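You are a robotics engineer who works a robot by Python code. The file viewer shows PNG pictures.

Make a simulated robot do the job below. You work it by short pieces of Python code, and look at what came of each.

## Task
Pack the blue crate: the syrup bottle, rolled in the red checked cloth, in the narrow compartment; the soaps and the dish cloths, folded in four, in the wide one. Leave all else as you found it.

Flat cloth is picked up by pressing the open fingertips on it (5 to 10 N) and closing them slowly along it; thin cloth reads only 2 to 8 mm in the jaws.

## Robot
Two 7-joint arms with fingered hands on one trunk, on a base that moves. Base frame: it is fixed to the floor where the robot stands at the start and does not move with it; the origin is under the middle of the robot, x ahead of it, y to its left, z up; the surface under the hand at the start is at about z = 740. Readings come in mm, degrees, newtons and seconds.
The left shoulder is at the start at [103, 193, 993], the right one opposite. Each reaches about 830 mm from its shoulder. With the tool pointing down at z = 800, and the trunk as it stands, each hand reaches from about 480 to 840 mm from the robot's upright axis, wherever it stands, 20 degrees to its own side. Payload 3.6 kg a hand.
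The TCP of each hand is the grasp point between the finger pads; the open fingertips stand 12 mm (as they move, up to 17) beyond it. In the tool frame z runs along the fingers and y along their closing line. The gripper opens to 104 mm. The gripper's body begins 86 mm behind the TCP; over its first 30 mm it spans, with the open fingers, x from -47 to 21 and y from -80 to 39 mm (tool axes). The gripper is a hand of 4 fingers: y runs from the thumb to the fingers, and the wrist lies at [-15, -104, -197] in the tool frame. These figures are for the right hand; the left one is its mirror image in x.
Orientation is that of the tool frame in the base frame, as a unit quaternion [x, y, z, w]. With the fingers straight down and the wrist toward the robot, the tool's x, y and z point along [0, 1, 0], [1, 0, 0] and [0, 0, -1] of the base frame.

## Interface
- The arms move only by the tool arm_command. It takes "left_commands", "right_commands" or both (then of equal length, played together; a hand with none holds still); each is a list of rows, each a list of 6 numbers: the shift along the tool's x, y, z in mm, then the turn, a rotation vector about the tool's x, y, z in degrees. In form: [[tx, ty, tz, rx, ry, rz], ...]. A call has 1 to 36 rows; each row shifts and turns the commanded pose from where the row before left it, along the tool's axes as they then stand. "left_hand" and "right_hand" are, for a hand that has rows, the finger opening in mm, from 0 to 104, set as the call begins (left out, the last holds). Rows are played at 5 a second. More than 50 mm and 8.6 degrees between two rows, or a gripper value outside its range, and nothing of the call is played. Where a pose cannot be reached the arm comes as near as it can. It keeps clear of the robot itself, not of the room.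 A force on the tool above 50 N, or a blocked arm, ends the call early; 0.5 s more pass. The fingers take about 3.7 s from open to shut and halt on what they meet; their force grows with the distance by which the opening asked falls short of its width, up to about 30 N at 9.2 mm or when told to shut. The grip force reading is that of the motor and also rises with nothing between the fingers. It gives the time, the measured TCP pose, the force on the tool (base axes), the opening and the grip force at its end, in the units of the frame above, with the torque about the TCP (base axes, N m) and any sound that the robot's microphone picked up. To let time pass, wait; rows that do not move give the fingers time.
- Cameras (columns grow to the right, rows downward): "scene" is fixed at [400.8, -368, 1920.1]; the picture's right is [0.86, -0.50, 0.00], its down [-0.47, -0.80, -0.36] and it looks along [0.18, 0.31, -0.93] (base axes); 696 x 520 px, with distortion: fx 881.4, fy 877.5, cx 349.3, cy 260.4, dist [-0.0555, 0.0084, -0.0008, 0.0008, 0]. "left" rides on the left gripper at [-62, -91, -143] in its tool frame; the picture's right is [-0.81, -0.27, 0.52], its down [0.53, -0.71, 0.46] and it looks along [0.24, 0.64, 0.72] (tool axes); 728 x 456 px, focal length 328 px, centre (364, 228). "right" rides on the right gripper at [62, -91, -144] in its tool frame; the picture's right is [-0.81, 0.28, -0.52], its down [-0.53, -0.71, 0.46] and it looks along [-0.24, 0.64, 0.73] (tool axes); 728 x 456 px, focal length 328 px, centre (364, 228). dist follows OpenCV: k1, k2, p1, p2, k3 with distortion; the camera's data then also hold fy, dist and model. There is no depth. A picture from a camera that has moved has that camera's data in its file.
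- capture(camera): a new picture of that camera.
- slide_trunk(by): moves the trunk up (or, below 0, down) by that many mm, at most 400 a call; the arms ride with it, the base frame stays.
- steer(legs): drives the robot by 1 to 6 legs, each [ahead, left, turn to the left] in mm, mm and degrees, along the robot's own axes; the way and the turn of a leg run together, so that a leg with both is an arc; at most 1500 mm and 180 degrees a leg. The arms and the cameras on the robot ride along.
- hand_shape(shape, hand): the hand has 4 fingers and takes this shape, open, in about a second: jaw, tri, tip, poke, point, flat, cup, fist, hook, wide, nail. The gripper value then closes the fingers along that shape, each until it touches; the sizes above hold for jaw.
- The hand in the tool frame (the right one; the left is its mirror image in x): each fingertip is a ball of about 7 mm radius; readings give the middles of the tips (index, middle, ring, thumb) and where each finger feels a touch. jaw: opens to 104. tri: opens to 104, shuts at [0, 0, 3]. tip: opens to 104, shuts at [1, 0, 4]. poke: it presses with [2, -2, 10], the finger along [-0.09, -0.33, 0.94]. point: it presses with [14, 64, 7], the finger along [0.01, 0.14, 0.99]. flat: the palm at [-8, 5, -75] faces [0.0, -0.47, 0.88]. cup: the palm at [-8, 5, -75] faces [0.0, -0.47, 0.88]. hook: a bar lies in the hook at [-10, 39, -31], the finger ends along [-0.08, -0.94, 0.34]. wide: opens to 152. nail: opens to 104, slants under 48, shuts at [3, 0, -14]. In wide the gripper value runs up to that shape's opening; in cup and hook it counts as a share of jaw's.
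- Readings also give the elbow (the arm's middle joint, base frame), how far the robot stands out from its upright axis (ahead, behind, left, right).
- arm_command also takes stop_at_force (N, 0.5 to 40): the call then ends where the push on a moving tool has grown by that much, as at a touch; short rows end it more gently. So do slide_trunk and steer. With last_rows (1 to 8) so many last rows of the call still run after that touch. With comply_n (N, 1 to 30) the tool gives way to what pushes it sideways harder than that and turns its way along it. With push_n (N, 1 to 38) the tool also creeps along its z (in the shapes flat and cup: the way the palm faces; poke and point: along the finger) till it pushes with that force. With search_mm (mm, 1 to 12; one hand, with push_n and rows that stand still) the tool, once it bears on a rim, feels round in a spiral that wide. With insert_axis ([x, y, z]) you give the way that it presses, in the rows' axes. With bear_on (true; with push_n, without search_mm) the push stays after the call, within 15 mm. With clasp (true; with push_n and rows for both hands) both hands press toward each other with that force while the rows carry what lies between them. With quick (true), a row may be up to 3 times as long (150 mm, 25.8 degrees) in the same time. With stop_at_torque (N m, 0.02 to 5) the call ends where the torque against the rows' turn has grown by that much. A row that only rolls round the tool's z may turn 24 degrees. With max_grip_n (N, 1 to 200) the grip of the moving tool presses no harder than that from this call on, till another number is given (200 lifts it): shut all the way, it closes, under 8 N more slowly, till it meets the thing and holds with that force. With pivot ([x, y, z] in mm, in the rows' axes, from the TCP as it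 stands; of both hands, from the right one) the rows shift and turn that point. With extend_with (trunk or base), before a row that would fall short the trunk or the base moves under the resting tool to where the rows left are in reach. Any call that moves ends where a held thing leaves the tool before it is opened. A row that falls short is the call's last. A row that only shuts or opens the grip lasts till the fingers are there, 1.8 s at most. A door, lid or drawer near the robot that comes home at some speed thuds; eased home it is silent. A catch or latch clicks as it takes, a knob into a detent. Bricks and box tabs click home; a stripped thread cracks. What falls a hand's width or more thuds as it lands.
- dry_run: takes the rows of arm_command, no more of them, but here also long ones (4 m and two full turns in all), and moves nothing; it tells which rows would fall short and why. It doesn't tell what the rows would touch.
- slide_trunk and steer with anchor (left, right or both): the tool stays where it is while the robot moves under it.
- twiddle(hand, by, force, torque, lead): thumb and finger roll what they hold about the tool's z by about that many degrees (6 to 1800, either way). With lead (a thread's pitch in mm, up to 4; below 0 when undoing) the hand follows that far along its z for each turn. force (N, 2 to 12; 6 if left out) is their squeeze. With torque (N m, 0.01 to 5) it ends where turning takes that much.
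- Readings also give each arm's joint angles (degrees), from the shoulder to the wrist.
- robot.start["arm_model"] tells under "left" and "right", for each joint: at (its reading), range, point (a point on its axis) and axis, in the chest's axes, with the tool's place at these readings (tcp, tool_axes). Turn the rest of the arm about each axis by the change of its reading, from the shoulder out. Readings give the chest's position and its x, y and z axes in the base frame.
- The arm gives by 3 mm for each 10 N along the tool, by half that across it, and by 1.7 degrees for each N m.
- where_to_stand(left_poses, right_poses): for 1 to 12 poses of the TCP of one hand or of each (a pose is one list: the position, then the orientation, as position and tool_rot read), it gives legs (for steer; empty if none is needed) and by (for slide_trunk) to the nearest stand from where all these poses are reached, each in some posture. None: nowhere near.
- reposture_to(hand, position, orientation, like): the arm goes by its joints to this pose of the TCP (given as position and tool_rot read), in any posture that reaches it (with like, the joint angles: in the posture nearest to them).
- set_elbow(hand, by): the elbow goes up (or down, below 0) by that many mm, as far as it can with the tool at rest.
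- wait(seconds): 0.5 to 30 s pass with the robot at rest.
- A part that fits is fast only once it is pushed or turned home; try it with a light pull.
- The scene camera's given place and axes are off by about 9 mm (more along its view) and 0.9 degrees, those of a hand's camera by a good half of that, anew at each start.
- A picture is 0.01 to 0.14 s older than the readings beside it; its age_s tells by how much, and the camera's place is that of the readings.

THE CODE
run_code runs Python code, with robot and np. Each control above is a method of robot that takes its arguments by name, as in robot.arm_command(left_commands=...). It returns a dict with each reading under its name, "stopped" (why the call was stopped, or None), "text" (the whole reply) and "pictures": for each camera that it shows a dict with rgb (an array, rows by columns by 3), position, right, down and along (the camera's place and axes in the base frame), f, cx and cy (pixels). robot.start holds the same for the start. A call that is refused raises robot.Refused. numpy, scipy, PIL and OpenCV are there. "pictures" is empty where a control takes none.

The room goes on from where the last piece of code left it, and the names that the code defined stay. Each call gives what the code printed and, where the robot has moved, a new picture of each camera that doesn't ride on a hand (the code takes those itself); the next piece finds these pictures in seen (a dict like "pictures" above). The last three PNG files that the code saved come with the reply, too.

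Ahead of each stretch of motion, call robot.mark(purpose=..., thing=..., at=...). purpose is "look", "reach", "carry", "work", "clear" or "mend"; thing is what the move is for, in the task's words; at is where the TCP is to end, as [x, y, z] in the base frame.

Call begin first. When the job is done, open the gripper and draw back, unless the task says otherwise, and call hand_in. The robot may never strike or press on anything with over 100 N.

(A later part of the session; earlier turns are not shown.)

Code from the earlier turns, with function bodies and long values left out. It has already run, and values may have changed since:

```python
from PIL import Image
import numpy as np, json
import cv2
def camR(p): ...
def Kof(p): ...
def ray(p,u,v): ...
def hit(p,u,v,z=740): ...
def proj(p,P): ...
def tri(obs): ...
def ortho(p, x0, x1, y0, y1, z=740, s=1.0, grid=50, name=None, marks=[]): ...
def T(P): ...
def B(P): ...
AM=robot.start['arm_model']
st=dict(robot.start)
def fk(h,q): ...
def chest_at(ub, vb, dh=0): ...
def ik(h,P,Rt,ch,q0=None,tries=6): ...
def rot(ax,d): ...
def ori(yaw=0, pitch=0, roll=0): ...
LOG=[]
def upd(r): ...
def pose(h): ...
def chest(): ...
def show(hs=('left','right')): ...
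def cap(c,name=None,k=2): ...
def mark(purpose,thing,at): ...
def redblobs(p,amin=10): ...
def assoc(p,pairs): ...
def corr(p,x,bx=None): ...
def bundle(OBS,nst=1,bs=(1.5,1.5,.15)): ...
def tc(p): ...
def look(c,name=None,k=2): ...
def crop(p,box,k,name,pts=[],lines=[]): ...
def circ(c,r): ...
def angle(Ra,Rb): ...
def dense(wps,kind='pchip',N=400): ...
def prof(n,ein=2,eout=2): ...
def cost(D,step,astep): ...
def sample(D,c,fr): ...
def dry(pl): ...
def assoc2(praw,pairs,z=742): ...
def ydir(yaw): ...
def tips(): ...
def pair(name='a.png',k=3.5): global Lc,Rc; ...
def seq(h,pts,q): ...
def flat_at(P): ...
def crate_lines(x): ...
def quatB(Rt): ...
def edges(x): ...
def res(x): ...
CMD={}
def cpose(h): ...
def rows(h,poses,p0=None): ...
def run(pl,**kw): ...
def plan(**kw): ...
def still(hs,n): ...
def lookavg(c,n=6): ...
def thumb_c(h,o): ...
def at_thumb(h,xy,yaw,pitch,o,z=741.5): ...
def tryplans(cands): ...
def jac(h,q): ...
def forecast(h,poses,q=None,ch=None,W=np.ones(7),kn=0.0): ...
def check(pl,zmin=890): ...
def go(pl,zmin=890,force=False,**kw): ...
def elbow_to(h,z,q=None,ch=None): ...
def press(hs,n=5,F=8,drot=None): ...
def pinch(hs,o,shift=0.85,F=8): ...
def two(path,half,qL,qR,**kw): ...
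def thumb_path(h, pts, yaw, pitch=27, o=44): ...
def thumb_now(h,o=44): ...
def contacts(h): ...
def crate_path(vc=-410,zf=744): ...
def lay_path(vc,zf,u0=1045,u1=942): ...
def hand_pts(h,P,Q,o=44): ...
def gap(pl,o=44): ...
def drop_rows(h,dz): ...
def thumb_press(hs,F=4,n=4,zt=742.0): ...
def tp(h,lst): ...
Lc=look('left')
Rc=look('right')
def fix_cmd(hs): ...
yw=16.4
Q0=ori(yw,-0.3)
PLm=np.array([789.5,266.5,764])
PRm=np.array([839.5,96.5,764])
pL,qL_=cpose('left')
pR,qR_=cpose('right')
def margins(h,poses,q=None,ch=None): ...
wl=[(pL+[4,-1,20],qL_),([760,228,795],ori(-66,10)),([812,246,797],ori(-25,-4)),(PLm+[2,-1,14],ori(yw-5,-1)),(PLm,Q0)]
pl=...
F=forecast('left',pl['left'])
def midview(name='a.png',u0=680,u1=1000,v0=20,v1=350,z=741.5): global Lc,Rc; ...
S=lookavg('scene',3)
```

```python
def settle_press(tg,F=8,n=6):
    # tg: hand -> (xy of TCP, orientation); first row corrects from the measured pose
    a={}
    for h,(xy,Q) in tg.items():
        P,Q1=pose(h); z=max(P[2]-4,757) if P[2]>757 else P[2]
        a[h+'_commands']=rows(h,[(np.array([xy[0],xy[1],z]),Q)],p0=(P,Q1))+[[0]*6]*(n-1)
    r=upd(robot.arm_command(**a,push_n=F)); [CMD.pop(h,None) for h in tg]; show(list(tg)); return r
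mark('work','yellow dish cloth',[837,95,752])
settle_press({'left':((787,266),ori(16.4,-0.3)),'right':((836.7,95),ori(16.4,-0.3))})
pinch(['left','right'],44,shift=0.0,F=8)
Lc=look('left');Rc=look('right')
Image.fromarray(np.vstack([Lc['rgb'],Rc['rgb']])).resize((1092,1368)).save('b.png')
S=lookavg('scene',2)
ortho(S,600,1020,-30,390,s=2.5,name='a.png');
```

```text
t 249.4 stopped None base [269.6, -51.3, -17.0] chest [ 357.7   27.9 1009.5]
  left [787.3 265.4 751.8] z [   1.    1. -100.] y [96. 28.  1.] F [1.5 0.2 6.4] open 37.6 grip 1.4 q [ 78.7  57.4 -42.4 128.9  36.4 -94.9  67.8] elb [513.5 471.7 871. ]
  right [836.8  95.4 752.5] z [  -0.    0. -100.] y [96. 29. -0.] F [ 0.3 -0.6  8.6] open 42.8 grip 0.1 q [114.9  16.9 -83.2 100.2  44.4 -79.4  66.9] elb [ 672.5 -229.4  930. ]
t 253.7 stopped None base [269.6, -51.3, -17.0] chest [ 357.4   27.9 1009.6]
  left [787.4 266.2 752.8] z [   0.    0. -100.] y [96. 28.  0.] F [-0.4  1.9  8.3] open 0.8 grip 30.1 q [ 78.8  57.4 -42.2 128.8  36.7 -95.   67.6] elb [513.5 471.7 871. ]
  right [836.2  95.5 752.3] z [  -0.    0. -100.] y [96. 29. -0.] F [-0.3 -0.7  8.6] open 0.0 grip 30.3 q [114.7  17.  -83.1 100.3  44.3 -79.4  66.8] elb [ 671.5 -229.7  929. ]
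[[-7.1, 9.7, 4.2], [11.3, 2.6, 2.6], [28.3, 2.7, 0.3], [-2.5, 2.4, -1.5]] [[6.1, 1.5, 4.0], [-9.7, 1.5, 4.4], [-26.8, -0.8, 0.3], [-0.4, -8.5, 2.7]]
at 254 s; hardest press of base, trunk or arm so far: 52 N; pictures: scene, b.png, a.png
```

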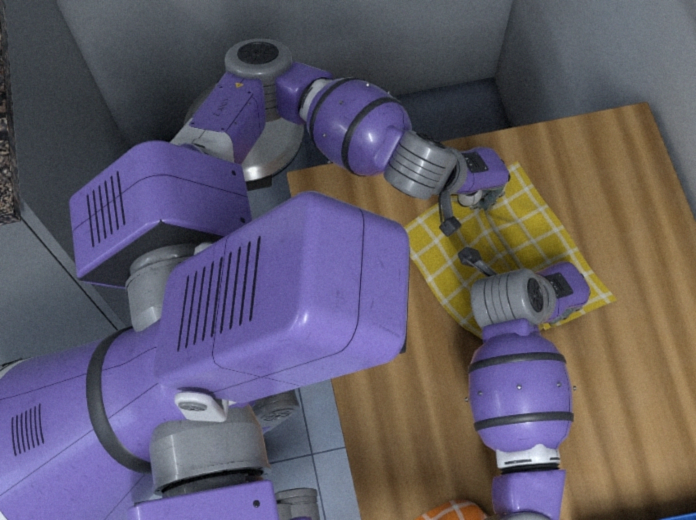

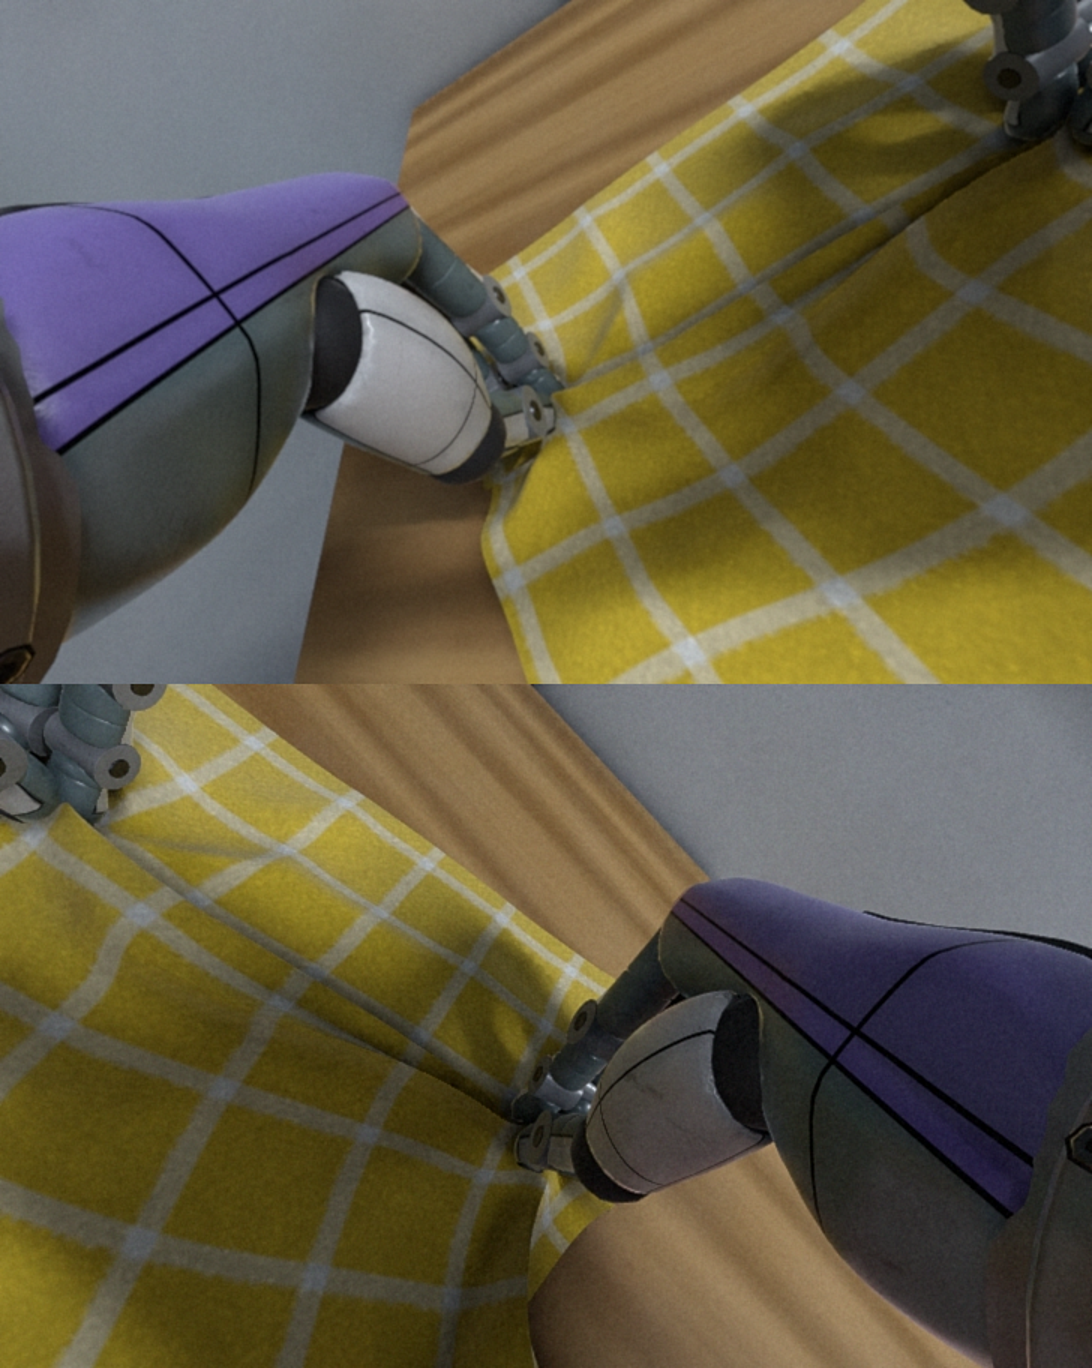

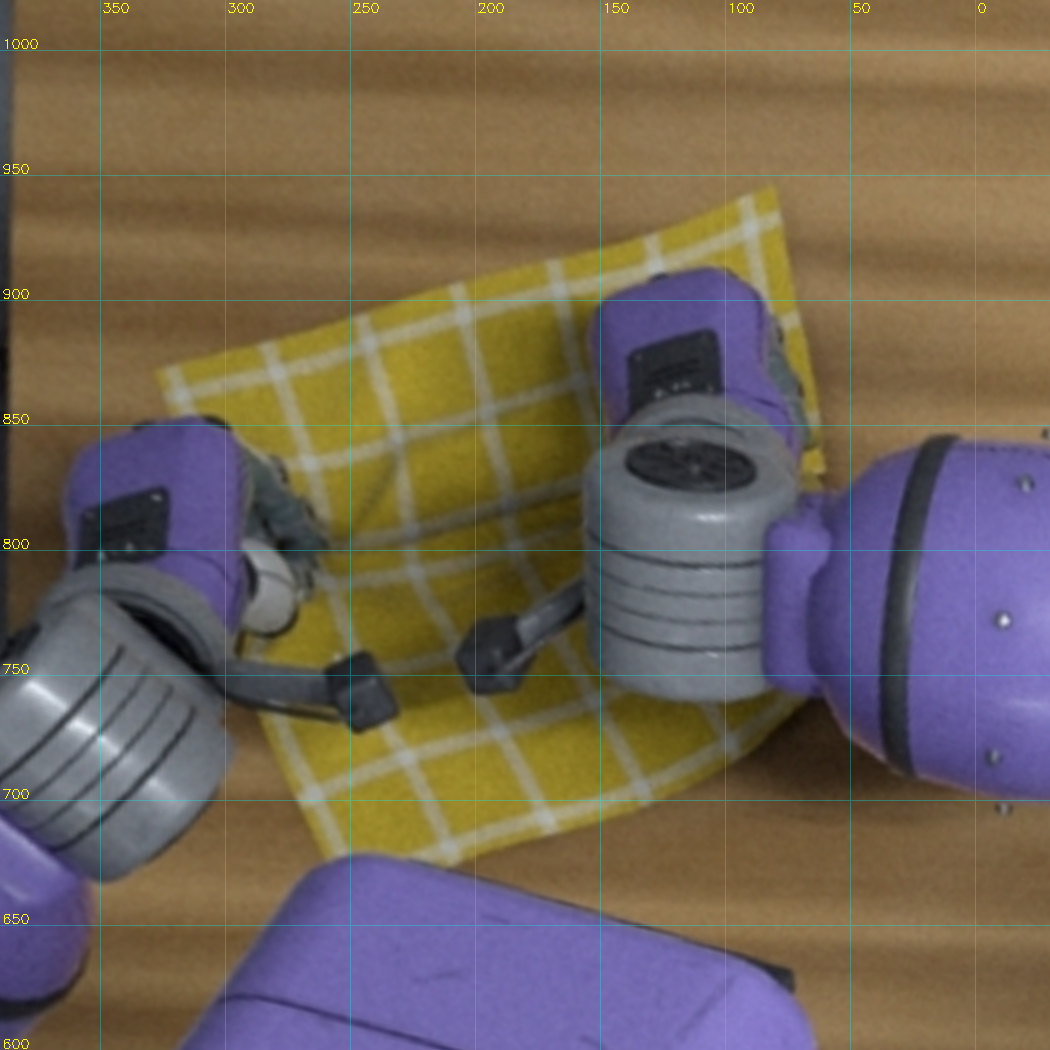

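```python
Lc=lookavg('left',4);Rc=lookavg('right',4)
def enh(im):
    l=cv2.cvtColor(im,cv2.COLOR_RGB2LAB); l[...,0]=cv2.createCLAHE(3.0,(4,4)).apply(l[...,0]); return cv2.cvtColor(l,cv2.COLOR_LAB2RGB)
Image.fromarray(np.hstack([enh(crop(Lc,(290,190,450,400),5,None)),enh(crop(Rc,(270,200,430,410),5,None))])).save('a.png')
Image.fromarray(np.hstack([enh(crop(Lc,(568,0,728,200),5,None)),enh(crop(Rc,(0,0,160,200),5,None))])).save('b.png')
midview('c.png',650,980,20,350)
print(LOG[-2]['text'][:1500])
```

```text
left mid [791.5 267.3 751.9]
right mid [833.2  93.4 748.8]
time: 249.4
left_position: [830.5, 23.6, 751.8]
left_tool_rot: [0.71, 0.704, 0.004, 0.002]
left_wrist_force: [1.5, -0.2, 6.4]
left_mean force: [0.61, 0.26, 6.06]
left_ft_torque: [-0.03, -0.15, 0.01]
left_opening: 37.6
left_grip_force: 1.4
left_shape: jaw
left_fingertips: [[-6.0, 25.6, 3.3], [11.9, 26.3, 2.7], [28.4, 21.8, 0.6], [-1.6, -22.4, 3.2]]
left_joint angles: [78.7, 57.4, -42.4, 128.9, 36.4, -94.9, 67.8]
left_elbow: [629.0, 301.0, 871.0]
right_position: [828.1, -153.4, 752.5]
right_tool_rot: [0.71, 0.705, 0.001, -0.001]
right_wrist_force: [0.1, -0.7, 8.6]
right_mean force: [-0.09, -0.73, 7.1]
right_ft_torque: [0.01, 0.21, 0.01]
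right_opening: 42.8
right_grip_force: 0.1
right_shape: jaw
right_fingertips: [[6.5, 28.9, 3.7], [-10.4, 29.2, 3.4], [-27.2, 29.9, 1.0], [0.3, -29.9, 3.1]]
right_joint angles: [114.9, 16.9, -83.2, 100.2, 44.4, -79.4, 66.9]
right_elbow: [576.0, -416.0, 930.0]
left joints allow a turn about the tool's z of: [230.0, -90.0]
right joints allow a turn about the tool's z of: [110.0, -130.0]
trunk travel left (down, up): [-225.0, 311.0]
robot x, y, heading: [269.6, -51.3, -17.0]
stands out: [630.0, 300.0, 520.0, 310.0]
chest position: [350.2, -77.9, 1009.5]
chest axes: [[0.7519, -0.2345, -0.6162], [0.2979, 0.9546, 0.0002], [0.5881, -0.1837, 0.7876]]
hardest press of base, trunk or arm so far: 52 N
stops so far: 1
at 254 s; hardest press of base, trunk or arm so far: 52 N; pictures: a.png, b.png, c.png
```

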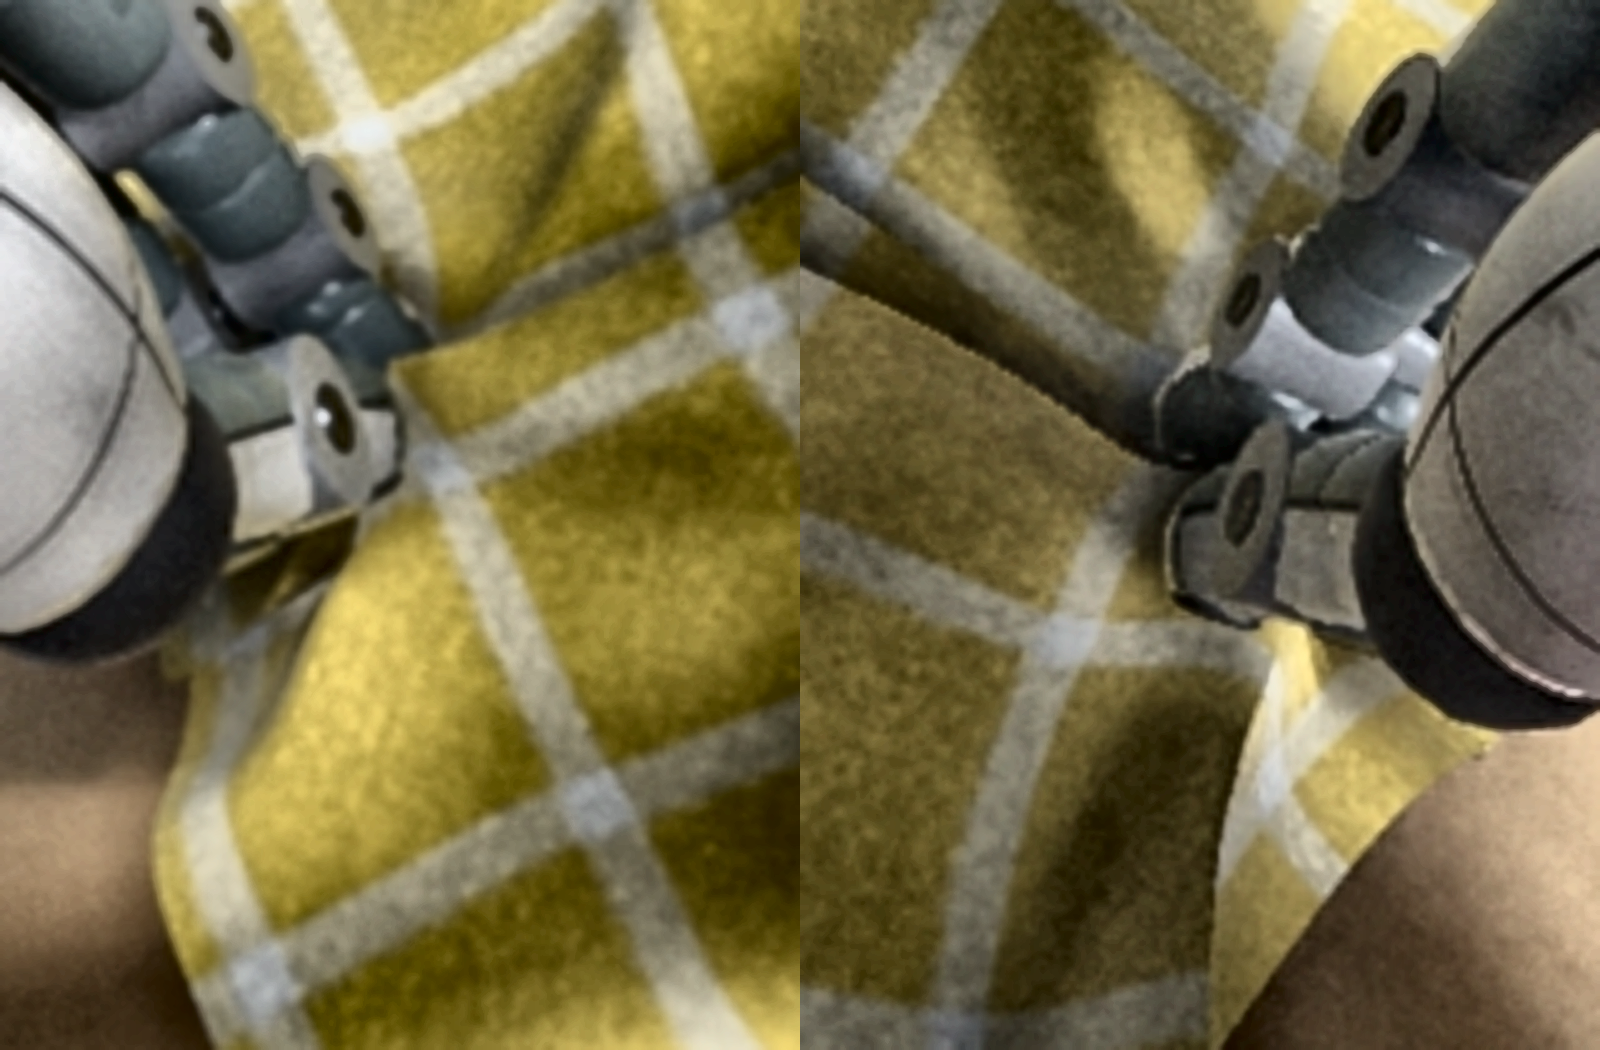

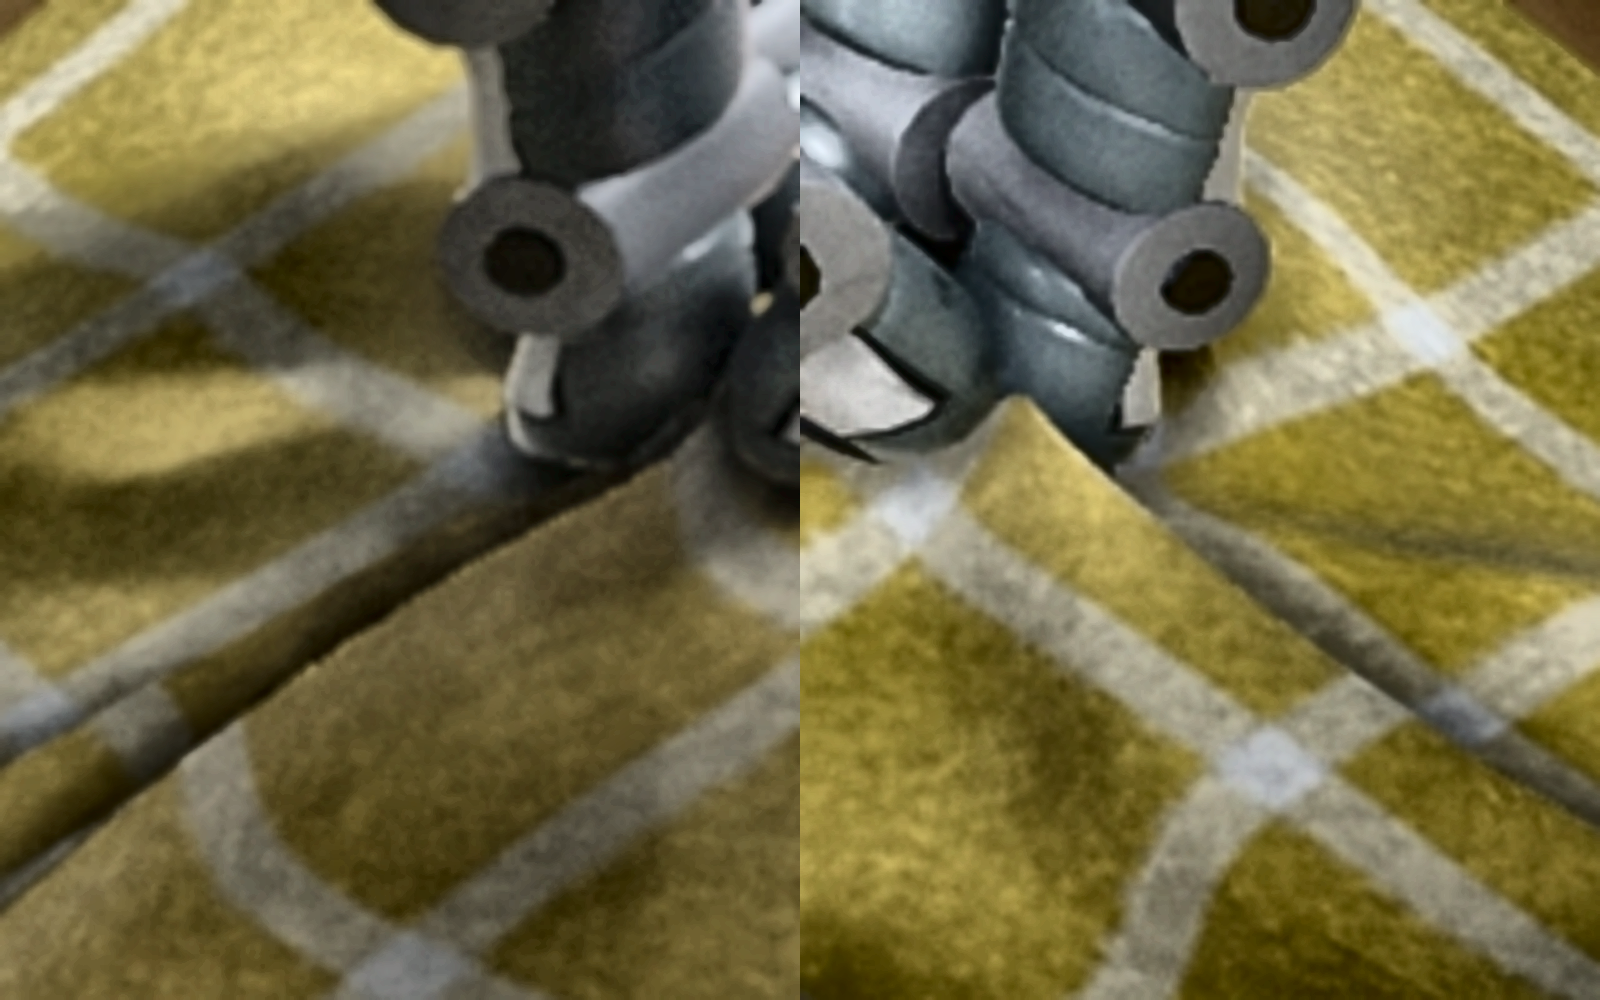

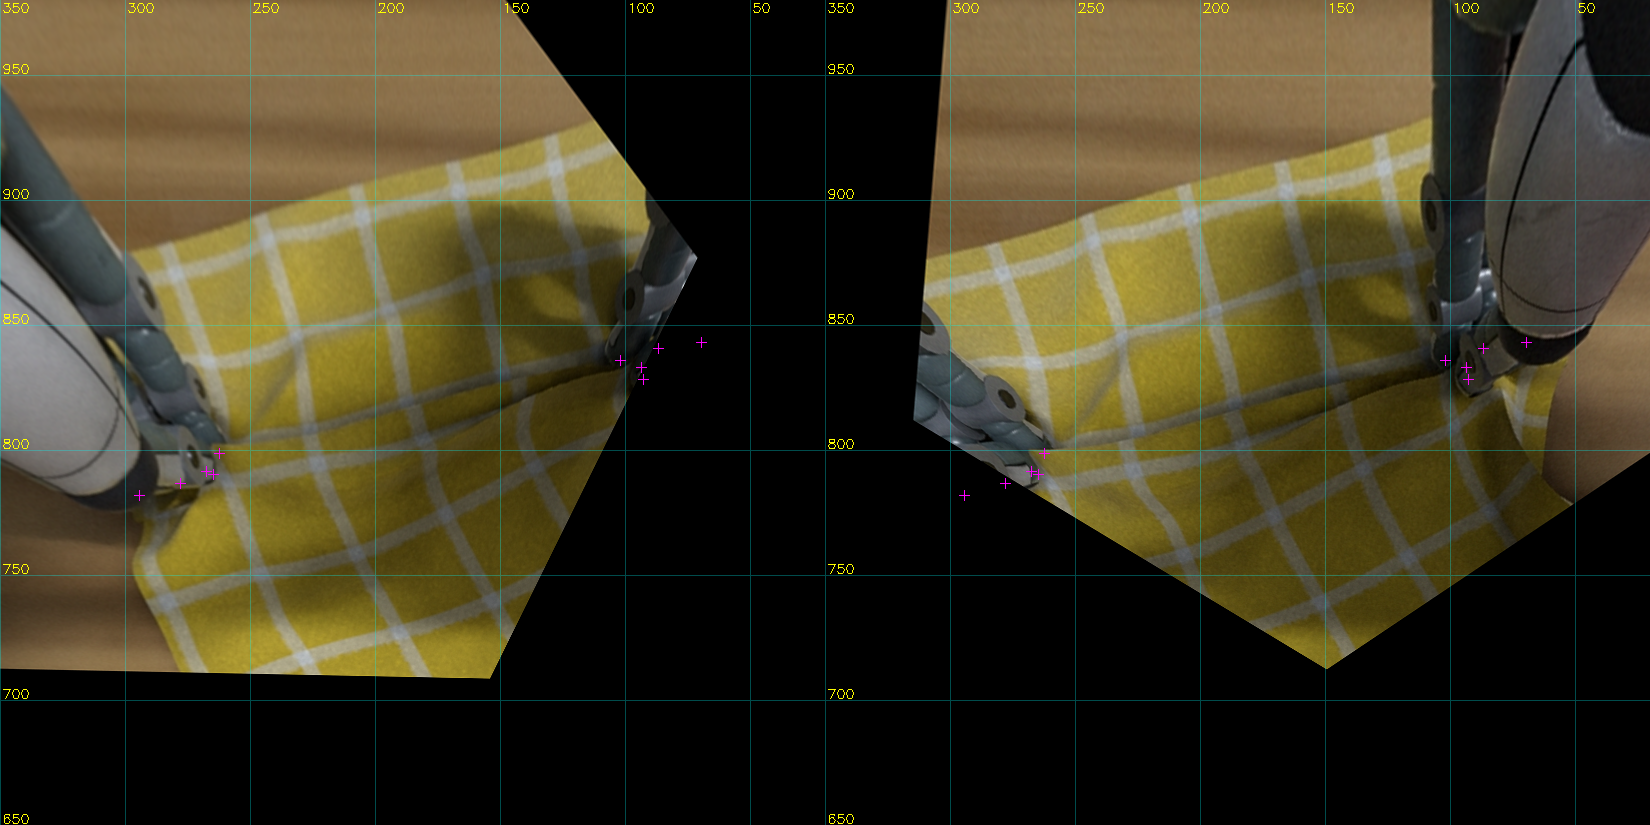

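```python
for r in LOG[-26:]:
    if 'left_ft_torque' in r or 'right_ft_torque' in r:
        s=f"{r['time']}"
        for h in ('left','right'):
            if h+'_ft_torque' in r:
                s+=f" | {h} z{r[h+'_position'][2]} F{T(r[h+'_wrist_force'])} tq{np.round(T(np.array(r[h+'_ft_torque'])*1000))} o{r[h+'_opening']}"
        print(s)
```

```text
183.1 | left z756.8 F[-0.2  0.   0.4] tq[ 18. -26.   0.] o0.0 | right z756.7 F[0.5 0.1 0.4] tq[-8. 60. 50.] o0.0
184.8 | left z782.8 F[ 0.3 -1.6  0. ] tq[ 43.  65. -40.] o0.0 | right z783.5 F[ 0.1  1.1 -0.3] tq[23. 28.  0.] o0.0
187.6 | left z812.9 F[ 0.4 -0.3 -0.3] tq[  5.  85. -40.] o45.2 | right z813.4 F[-0.1 -0.   0.1] tq[-10.  -3. -10.] o43.9
190.0 | left z770.0 F[-0.2  0.4 -0.7] tq[-126.    3.   40.] o45.2 | right z773.3 F[0.2 0.1 0.4] tq[-68.  52.  10.] o43.9
191.2 | left z765.5 F[-0.2  1.2  2.9] tq[ 4. 22. 30.] o44.8 | right z767.7 F[ 0.3 -0.   0.1] tq[-23.  77.  40.] o43.9
194.5 | left z765.8 F[-2.6 -1.5  9.8] tq[81. 77. 90.] o45.2 | right z767.8 F[-1.5  0.3  6.4] tq[-184.   90.  -50.] o46.5
198.0 | left z752.7 F[-0.   0.1  0.4] tq[-12.   7. -10.] o44.5 | right z753.7 F[ 0.1 -0.1  0.1] tq[10. 35. 10.] o43.7
198.8 | left z755.0 F[0.2 0.1 0. ] tq[ 1. 32.  0.] o44.5 | right z756.4 F[-0.  -0.2  0. ] tq[ 35. -10.  10.] o43.7
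200.3 | left z752.7 F[0.2 0.6 7.5] tq[ 12. -38.   0.] o42.9 | right z752.2 F[-0.3 -1.2  7.9] tq[-40.  61.  20.] o44.5
204.6 | left z752.8 F[-0.6  0.7  9.3] tq[-15.  48. -10.] o0.0 | right z752.3 F[-0.   1.   7.5] tq[74. 33. 20.] o0.0
206.4 | left z874.3 F[ 0.1 -2.8 -0.1] tq[ 1. 32. 30.] o0.0 | right z874.2 F[-0.2  2.3 -0.1] tq[ 47. -17.   0.] o0.0
210.3 | left z757.9 F[ 0.2 -2.3  0.2] tq[81. 77. 20.] o0.0 | right z757.7 F[-0.2  1.5  0.4] tq[ -1. -32. -10.] o0.0
212.6 | left z804.7 F[ 0.2 -0.4  0.1] tq[36. 53. 20.] o45.4 | right z804.7 F[-0.  -0.2  0.1] tq[19.  6. 10.] o44.3
215.9 | left z827.0 F[-0.6  0.6 -0.8] tq[-119.  -89.   30.] o45.4 | right z760.9 F[ 0.1 -0.1 -0.1] tq[19.  6. 10.] o44.3
217.5 | left z827.2 F[-0.6  0.6 -0.8] tq[-107.  -95.   20.] o45.4 | right z753.1 F[-0.6 -1.2  9.2] tq[197.  39.  20.] o42.8
221.7 | left z827.4 F[-0.5  0.6 -0.8] tq[-110.  -86.   20.] o45.4 | right z753.6 F[-1.1 -1.9  9.3] tq[-32.   1.   0.] o0.0
223.6 | left z827.2 F[-0.4  0.6 -0.8] tq[-122.  -79.    0.] o45.4 | right z888.8 F[ 0.4 -0.4 -0.3] tq[62. 71. 20.] o0.0
229.5 | left z827.2 F[-0.5  0.8 -0.8] tq[-135.  -73.    0.] o45.4 | right z928.9 F[ 0.4 -0.2 -0.3] tq[35. 21. 40.] o0.0
232.5 | left z827.2 F[-0.5  0.9 -0.7] tq[-132.  -82.  -10.] o45.4 | right z774.4 F[-0.2 -0.3  0.1] tq[ 46. -49.  30.] o0.0
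234.8 | left z827.1 F[-0.6  0.8 -0.9] tq[-148.  -98.   10.] o45.4 | right z859.6 F[-0.5 -0.1 -0.1] tq[ 33. -74.   0.] o35.9
238.8 | left z779.3 F[-0.7  0.6 -0.8] tq[ -94. -102.   30.] o45.4 | right z770.6 F[ 0.3 -0.   0. ] tq[-12.  38.  20.] o44.1
240.1 | left z768.6 F[-1.1  1.3  2.1] tq[-49. -46.  30.] o45.0 | right z765.4 F[-0.2 -0.7  3.2] tq[-89. 119.  40.] o44.3
244.0 | left z766.7 F[1.8 1.1 5.7] tq[ 37. -20. -50.] o47.1 | right z762.7 F[ 1.8  0.7 15.5] tq[-360.  151.   40.] o49.4
247.7 | left z762.1 F[ 0.2  0.2 -0.1] tq[ -6.  19. -20.] o46.0 | right z759.1 F[-0.   0.1  0.1] tq[0. 0. 0.] o45.2
249.4 | left z751.8 F[1.5 0.2 6.4] tq[  15. -152.   10.] o37.6 | right z752.5 F[ 0.3 -0.6  8.6] tq[-52. 204.  10.] o42.8
253.7 | left z752.8 F[-0.4  1.9  8.3] tq[ -25. -123.  -10.] o0.8 | right z752.3 F[-0.3 -0.7  8.6] tq[ 4. 22.  0.] o0.0
at 254 s; hardest press of base, trunk or arm so far: 52 N; pictures: none, as the robot has not moved
```

```python
mark('mend','yellow dish cloth',[776,263,752])
rw=[[0,-1.0,0,1.5,0,0]]+[[0,-2.6,0,0,0,0]]*4+[[0]*6]*2
r=upd(robot.arm_command(left_commands=rw,left_hand=25,push_n=5)); CMD.pop('left',None); show(['left']); tips()
print(T(np.array(st['left_ft_torque'])*1000))
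midview('c.png',650,980,20,350)
Image.fromarray(np.hstack([enh(crop(Lc,(290,190,450,400),5,None)),enh(crop(Rc,(0,0,160,210),5,None))])).save('a.png')
```

```text
t 255.6 stopped None base [269.6, -51.3, -17.0] chest [ 357.8   27.9 1009.5]
  left [777.1 262.9 753.4] z [  -1.   -1. -100.] y [96. 28. -1.] F [1.5 0.2 6.3] open 24.5 grip 0.0 q [ 78.3  57.9 -41.6 130.4  38.2 -96.1  68.6] elb [510.7 474.  872. ]
[[-6.2, 21.9, 4.6], [10.4, 20.2, 4.8], [27.6, 19.8, 0.3], [-0.1, -19.7, 2.4]] [[6.1, 1.5, 4.0], [-9.7, 1.5, 4.4], [-26.8, -0.8, 0.3], [-0.4, -8.5, 2.7]]
[ -14.3 -192.6  -10. ]
left mid [777.4 264.  749.8]
right mid [833.1  93.2 748.9]
at 256 s; hardest press of base, trunk or arm so far: 52 N; pictures: scene, c.png, a.png
```

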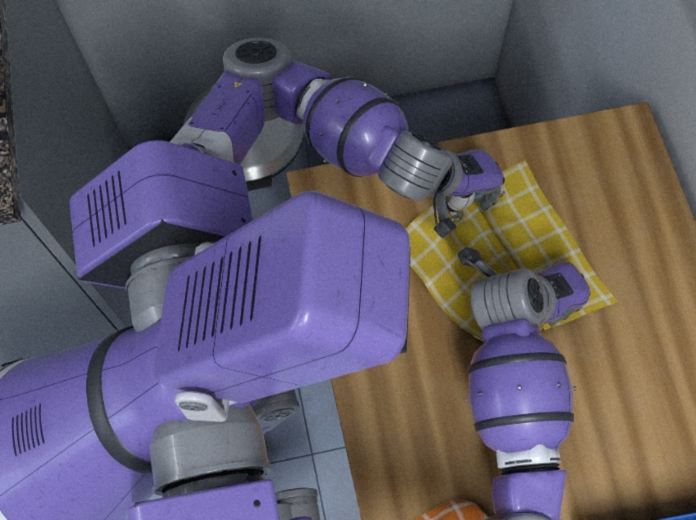

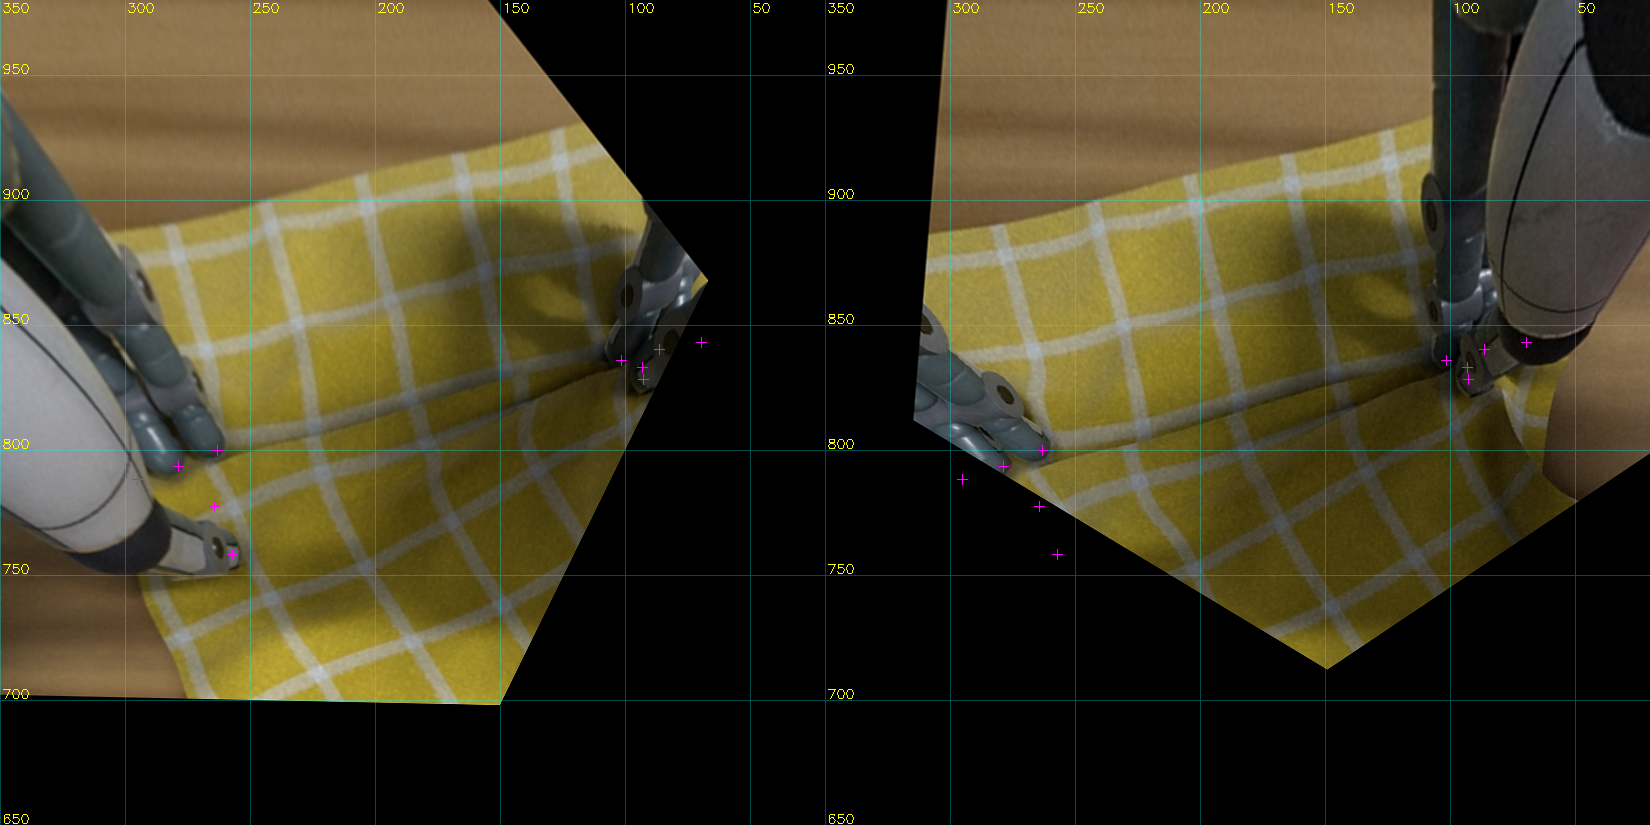

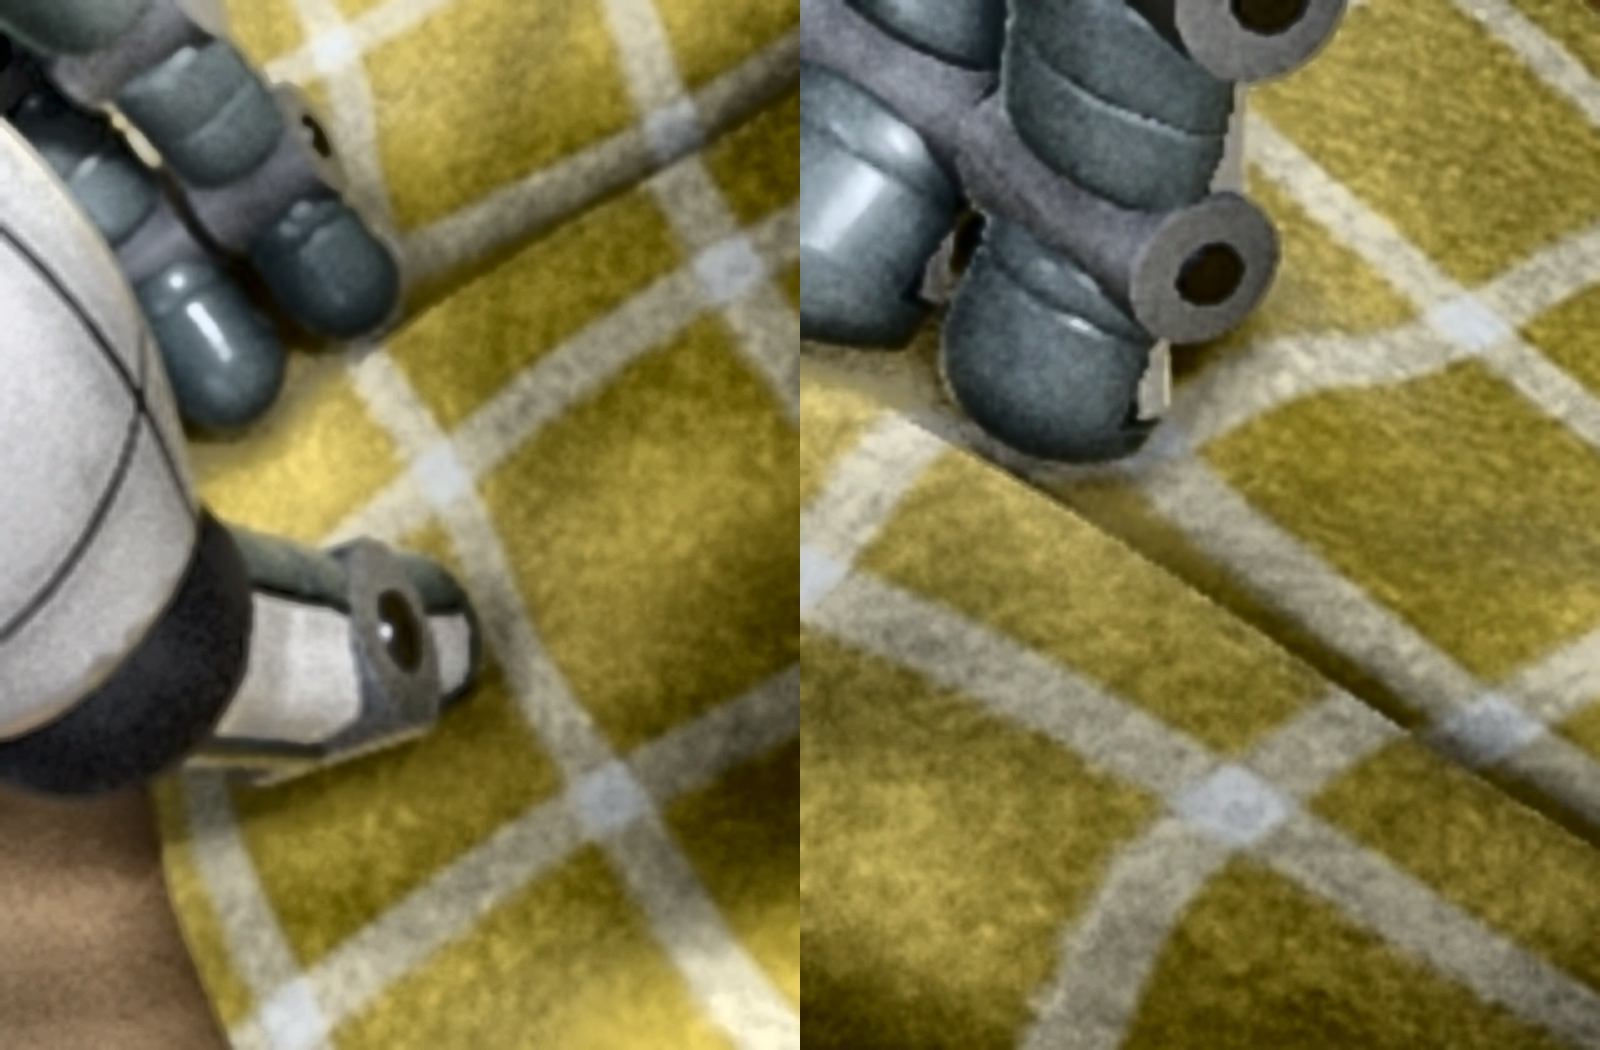

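```python
mark('mend','yellow dish cloth',[770,261,752])
rw=[[0,-2.0,-0.7,2.0,0,0],[0,-2.5,0,0,0,0],[0,-2.5,0,0,0,0],[0,0,0,0,0,0],[0,0,1.2,-3.6,0,0],[0]*6,[0]*6,[0]*6]
r=upd(robot.arm_command(left_commands=rw,left_hand=39,push_n=7)); CMD.pop('left',None); show(['left']); tips()
print(T(np.array(st['left_ft_torque'])*1000))
midview('c.png',650,980,20,350)
Image.fromarray(np.hstack([enh(crop(Lc,(290,190,450,400),5,None)),enh(crop(Rc,(0,0,160,210),5,None))])).save('a.png')
```

```text
t 257.7 stopped None base [269.6, -51.3, -17.0] chest [ 357.7   28.  1009.5]
  left [769.5 260.5 751.8] z [   1.    0. -100.] y [96. 29.  1.] F [1.  0.5 5.5] open 36.7 grip 1.2 q [ 77.2  58.2 -41.9 132.8  36.3 -96.8  70.1] elb [507.3 475.1 870. ]
[[-6.2, 24.7, 3.9], [11.0, 27.4, 3.1], [27.3, 21.8, -0.1], [-0.4, -19.4, 1.9]] [[6.1, 1.5, 4.0], [-9.7, 1.5, 4.4], [-26.8, -0.8, 0.3], [-0.4, -8.5, 2.7]]
[ -15.7 -119.8  -10. ]
left mid [772.4 262.4 749.1]
right mid [833.1  93.2 748.9]
at 258 s; hardest press of base, trunk or arm so far: 52 N; pictures: scene, c.png, a.png
```

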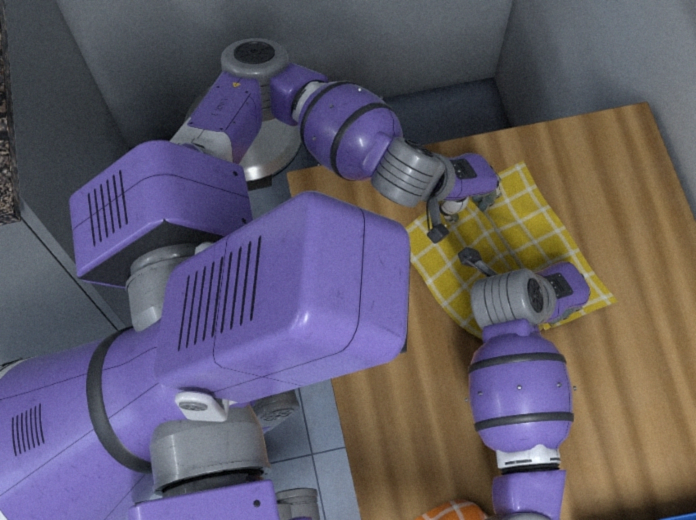

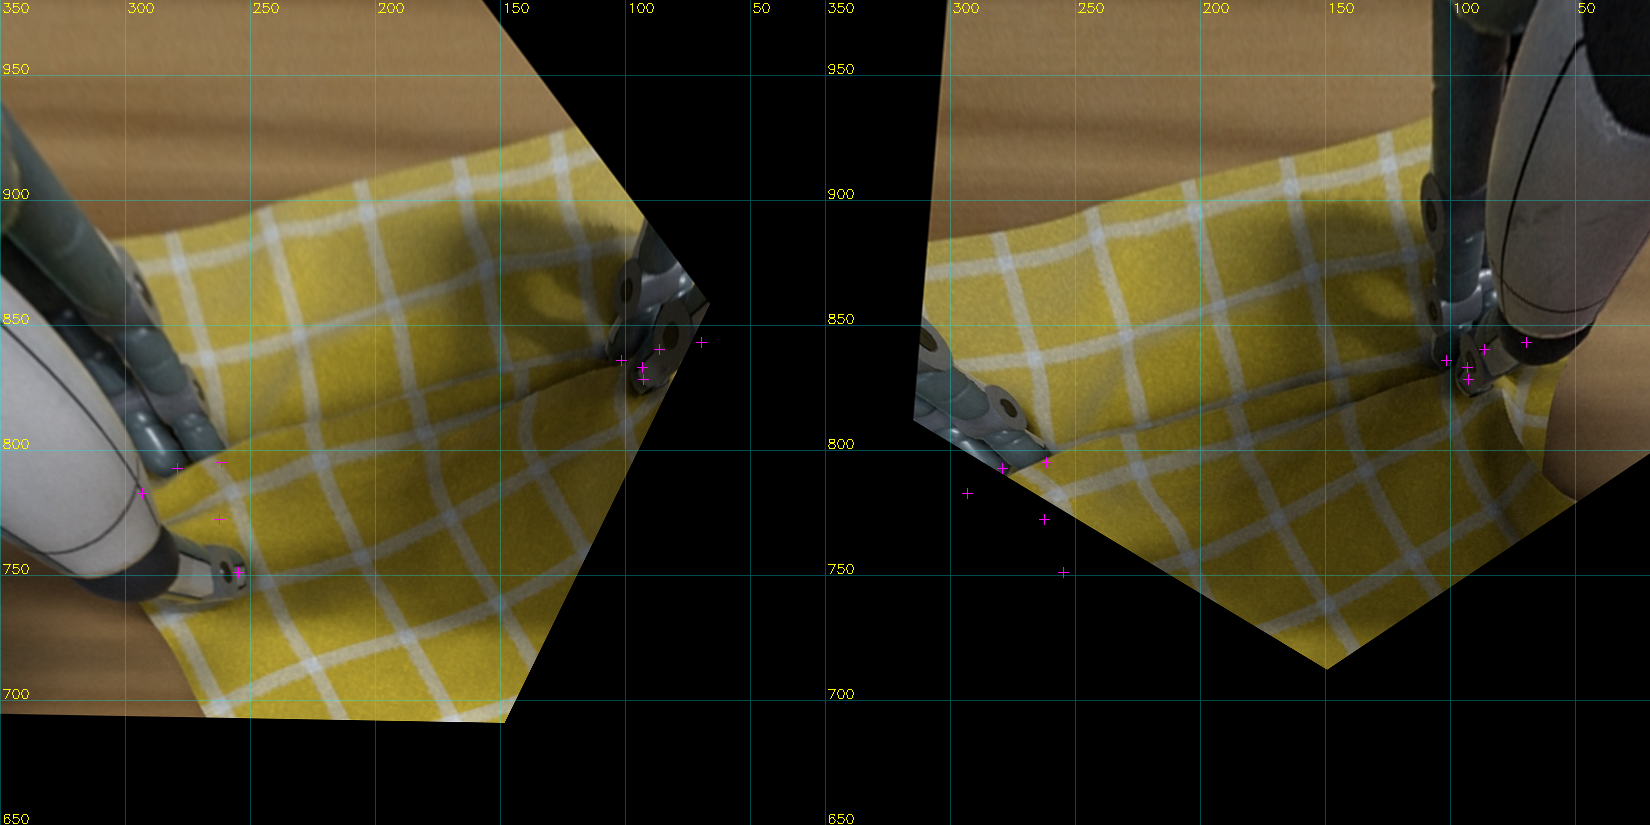

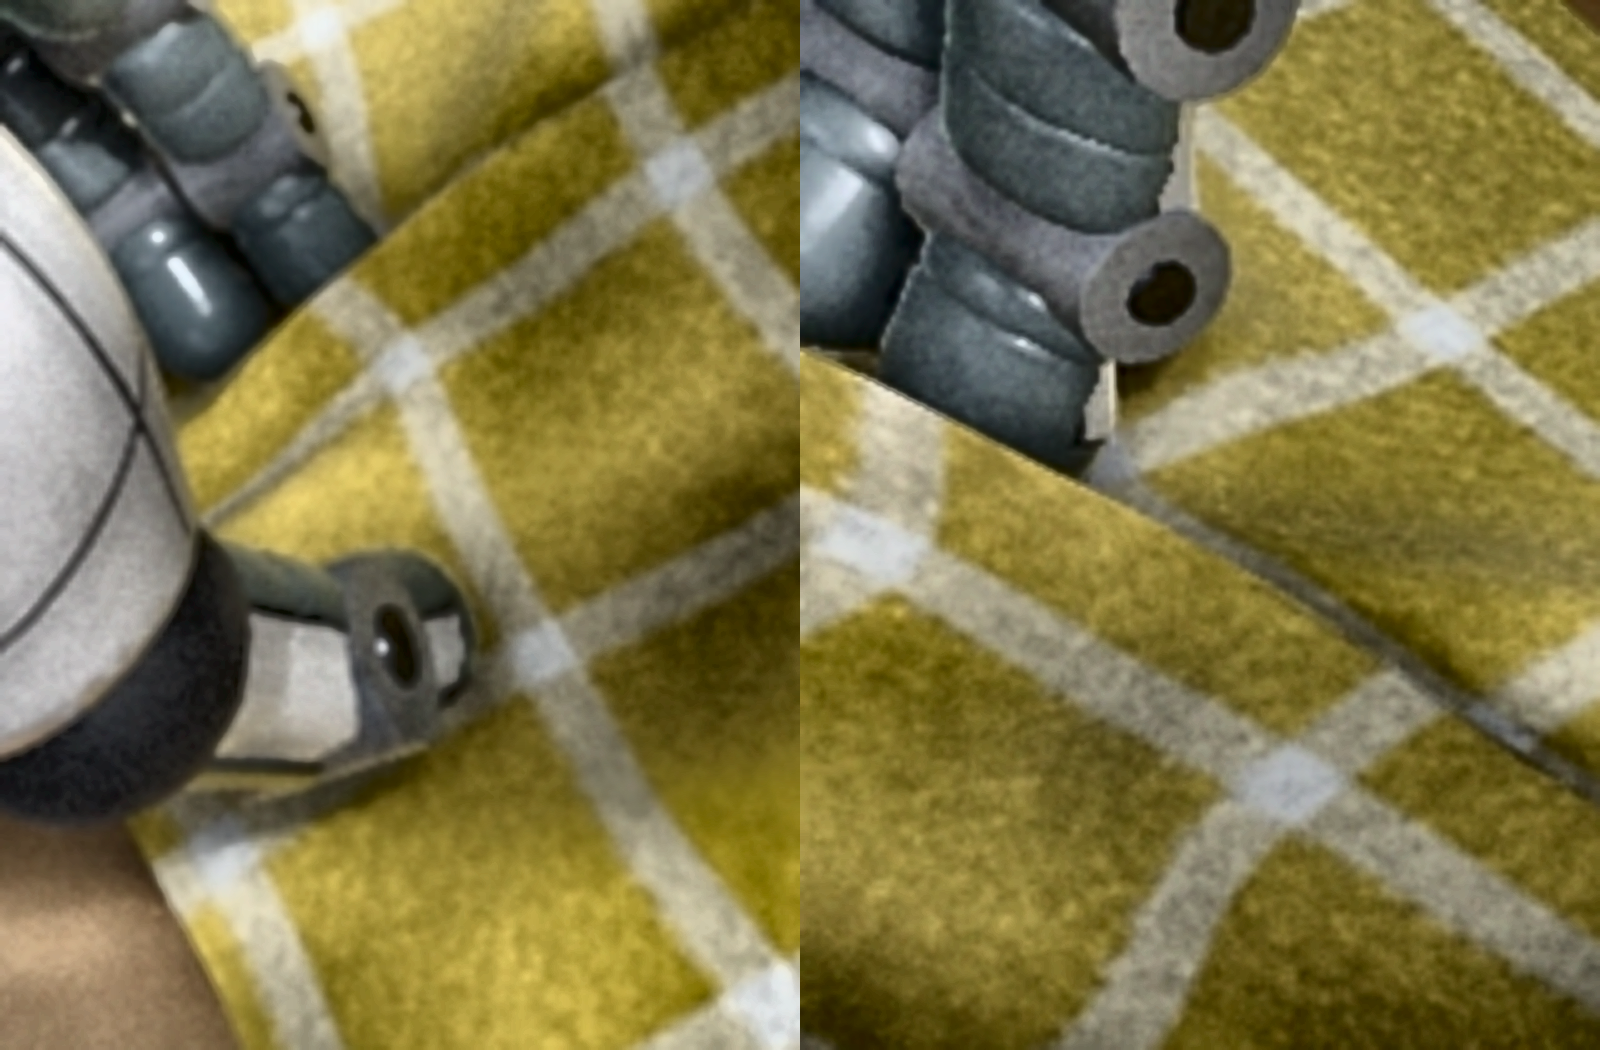

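```python
mark('work','yellow dish cloth',[787,266,752])
rw=[[0,0.5,0,-2.0,0,0]]+[[0,2.9,0,0,0,0]]*6+[[0,0,0,1.0,0,0]]+[[0]*6]*2
r=upd(robot.arm_command(left_commands=rw,left_hand=0,push_n=7,max_grip_n=200)); CMD.pop('left',None); show(['left']); tips()
print(T(np.array(st['left_ft_torque'])*1000))
midview('c.png',650,980,20,350)
Image.fromarray(np.hstack([enh(crop(Lc,(290,190,450,400),5,None)),enh(crop(Rc,(0,0,160,210),5,None))])).save('a.png')
S=lookavg('scene',2)
ortho(S,600,1020,-30,390,s=2.5,name='b.png');
```

```text
t 260.3 stopped None base [269.6, -51.3, -17.0] chest [ 357.5   28.  1009.6]
  left [786.6 265.8 751.4] z [   2.    0. -100.] y [96. 28.  2.] F [-0.9 -1.6  7.3] open 4.4 grip 29.8 q [ 77.5  57.6 -41.7 129.7  35.2 -94.4  68.1] elb [510.1 472.8 869. ]
[[-12.0, 9.3, 3.6], [11.2, 10.6, 2.5], [26.4, 6.1, -0.3], [-0.1, 3.5, -1.7]] [[6.1, 1.5, 4.0], [-9.7, 1.5, 4.4], [-26.8, -0.8, 0.3], [-0.4, -8.5, 2.7]]
[  18.9 -130.2  -10. ]
left mid [793.1 267.5 750.9]
right mid [833.   93.1 748.9]
at 261 s; hardest press of base, trunk or arm so far: 52 N; pictures: scene, c.png, a.png, b.png
```

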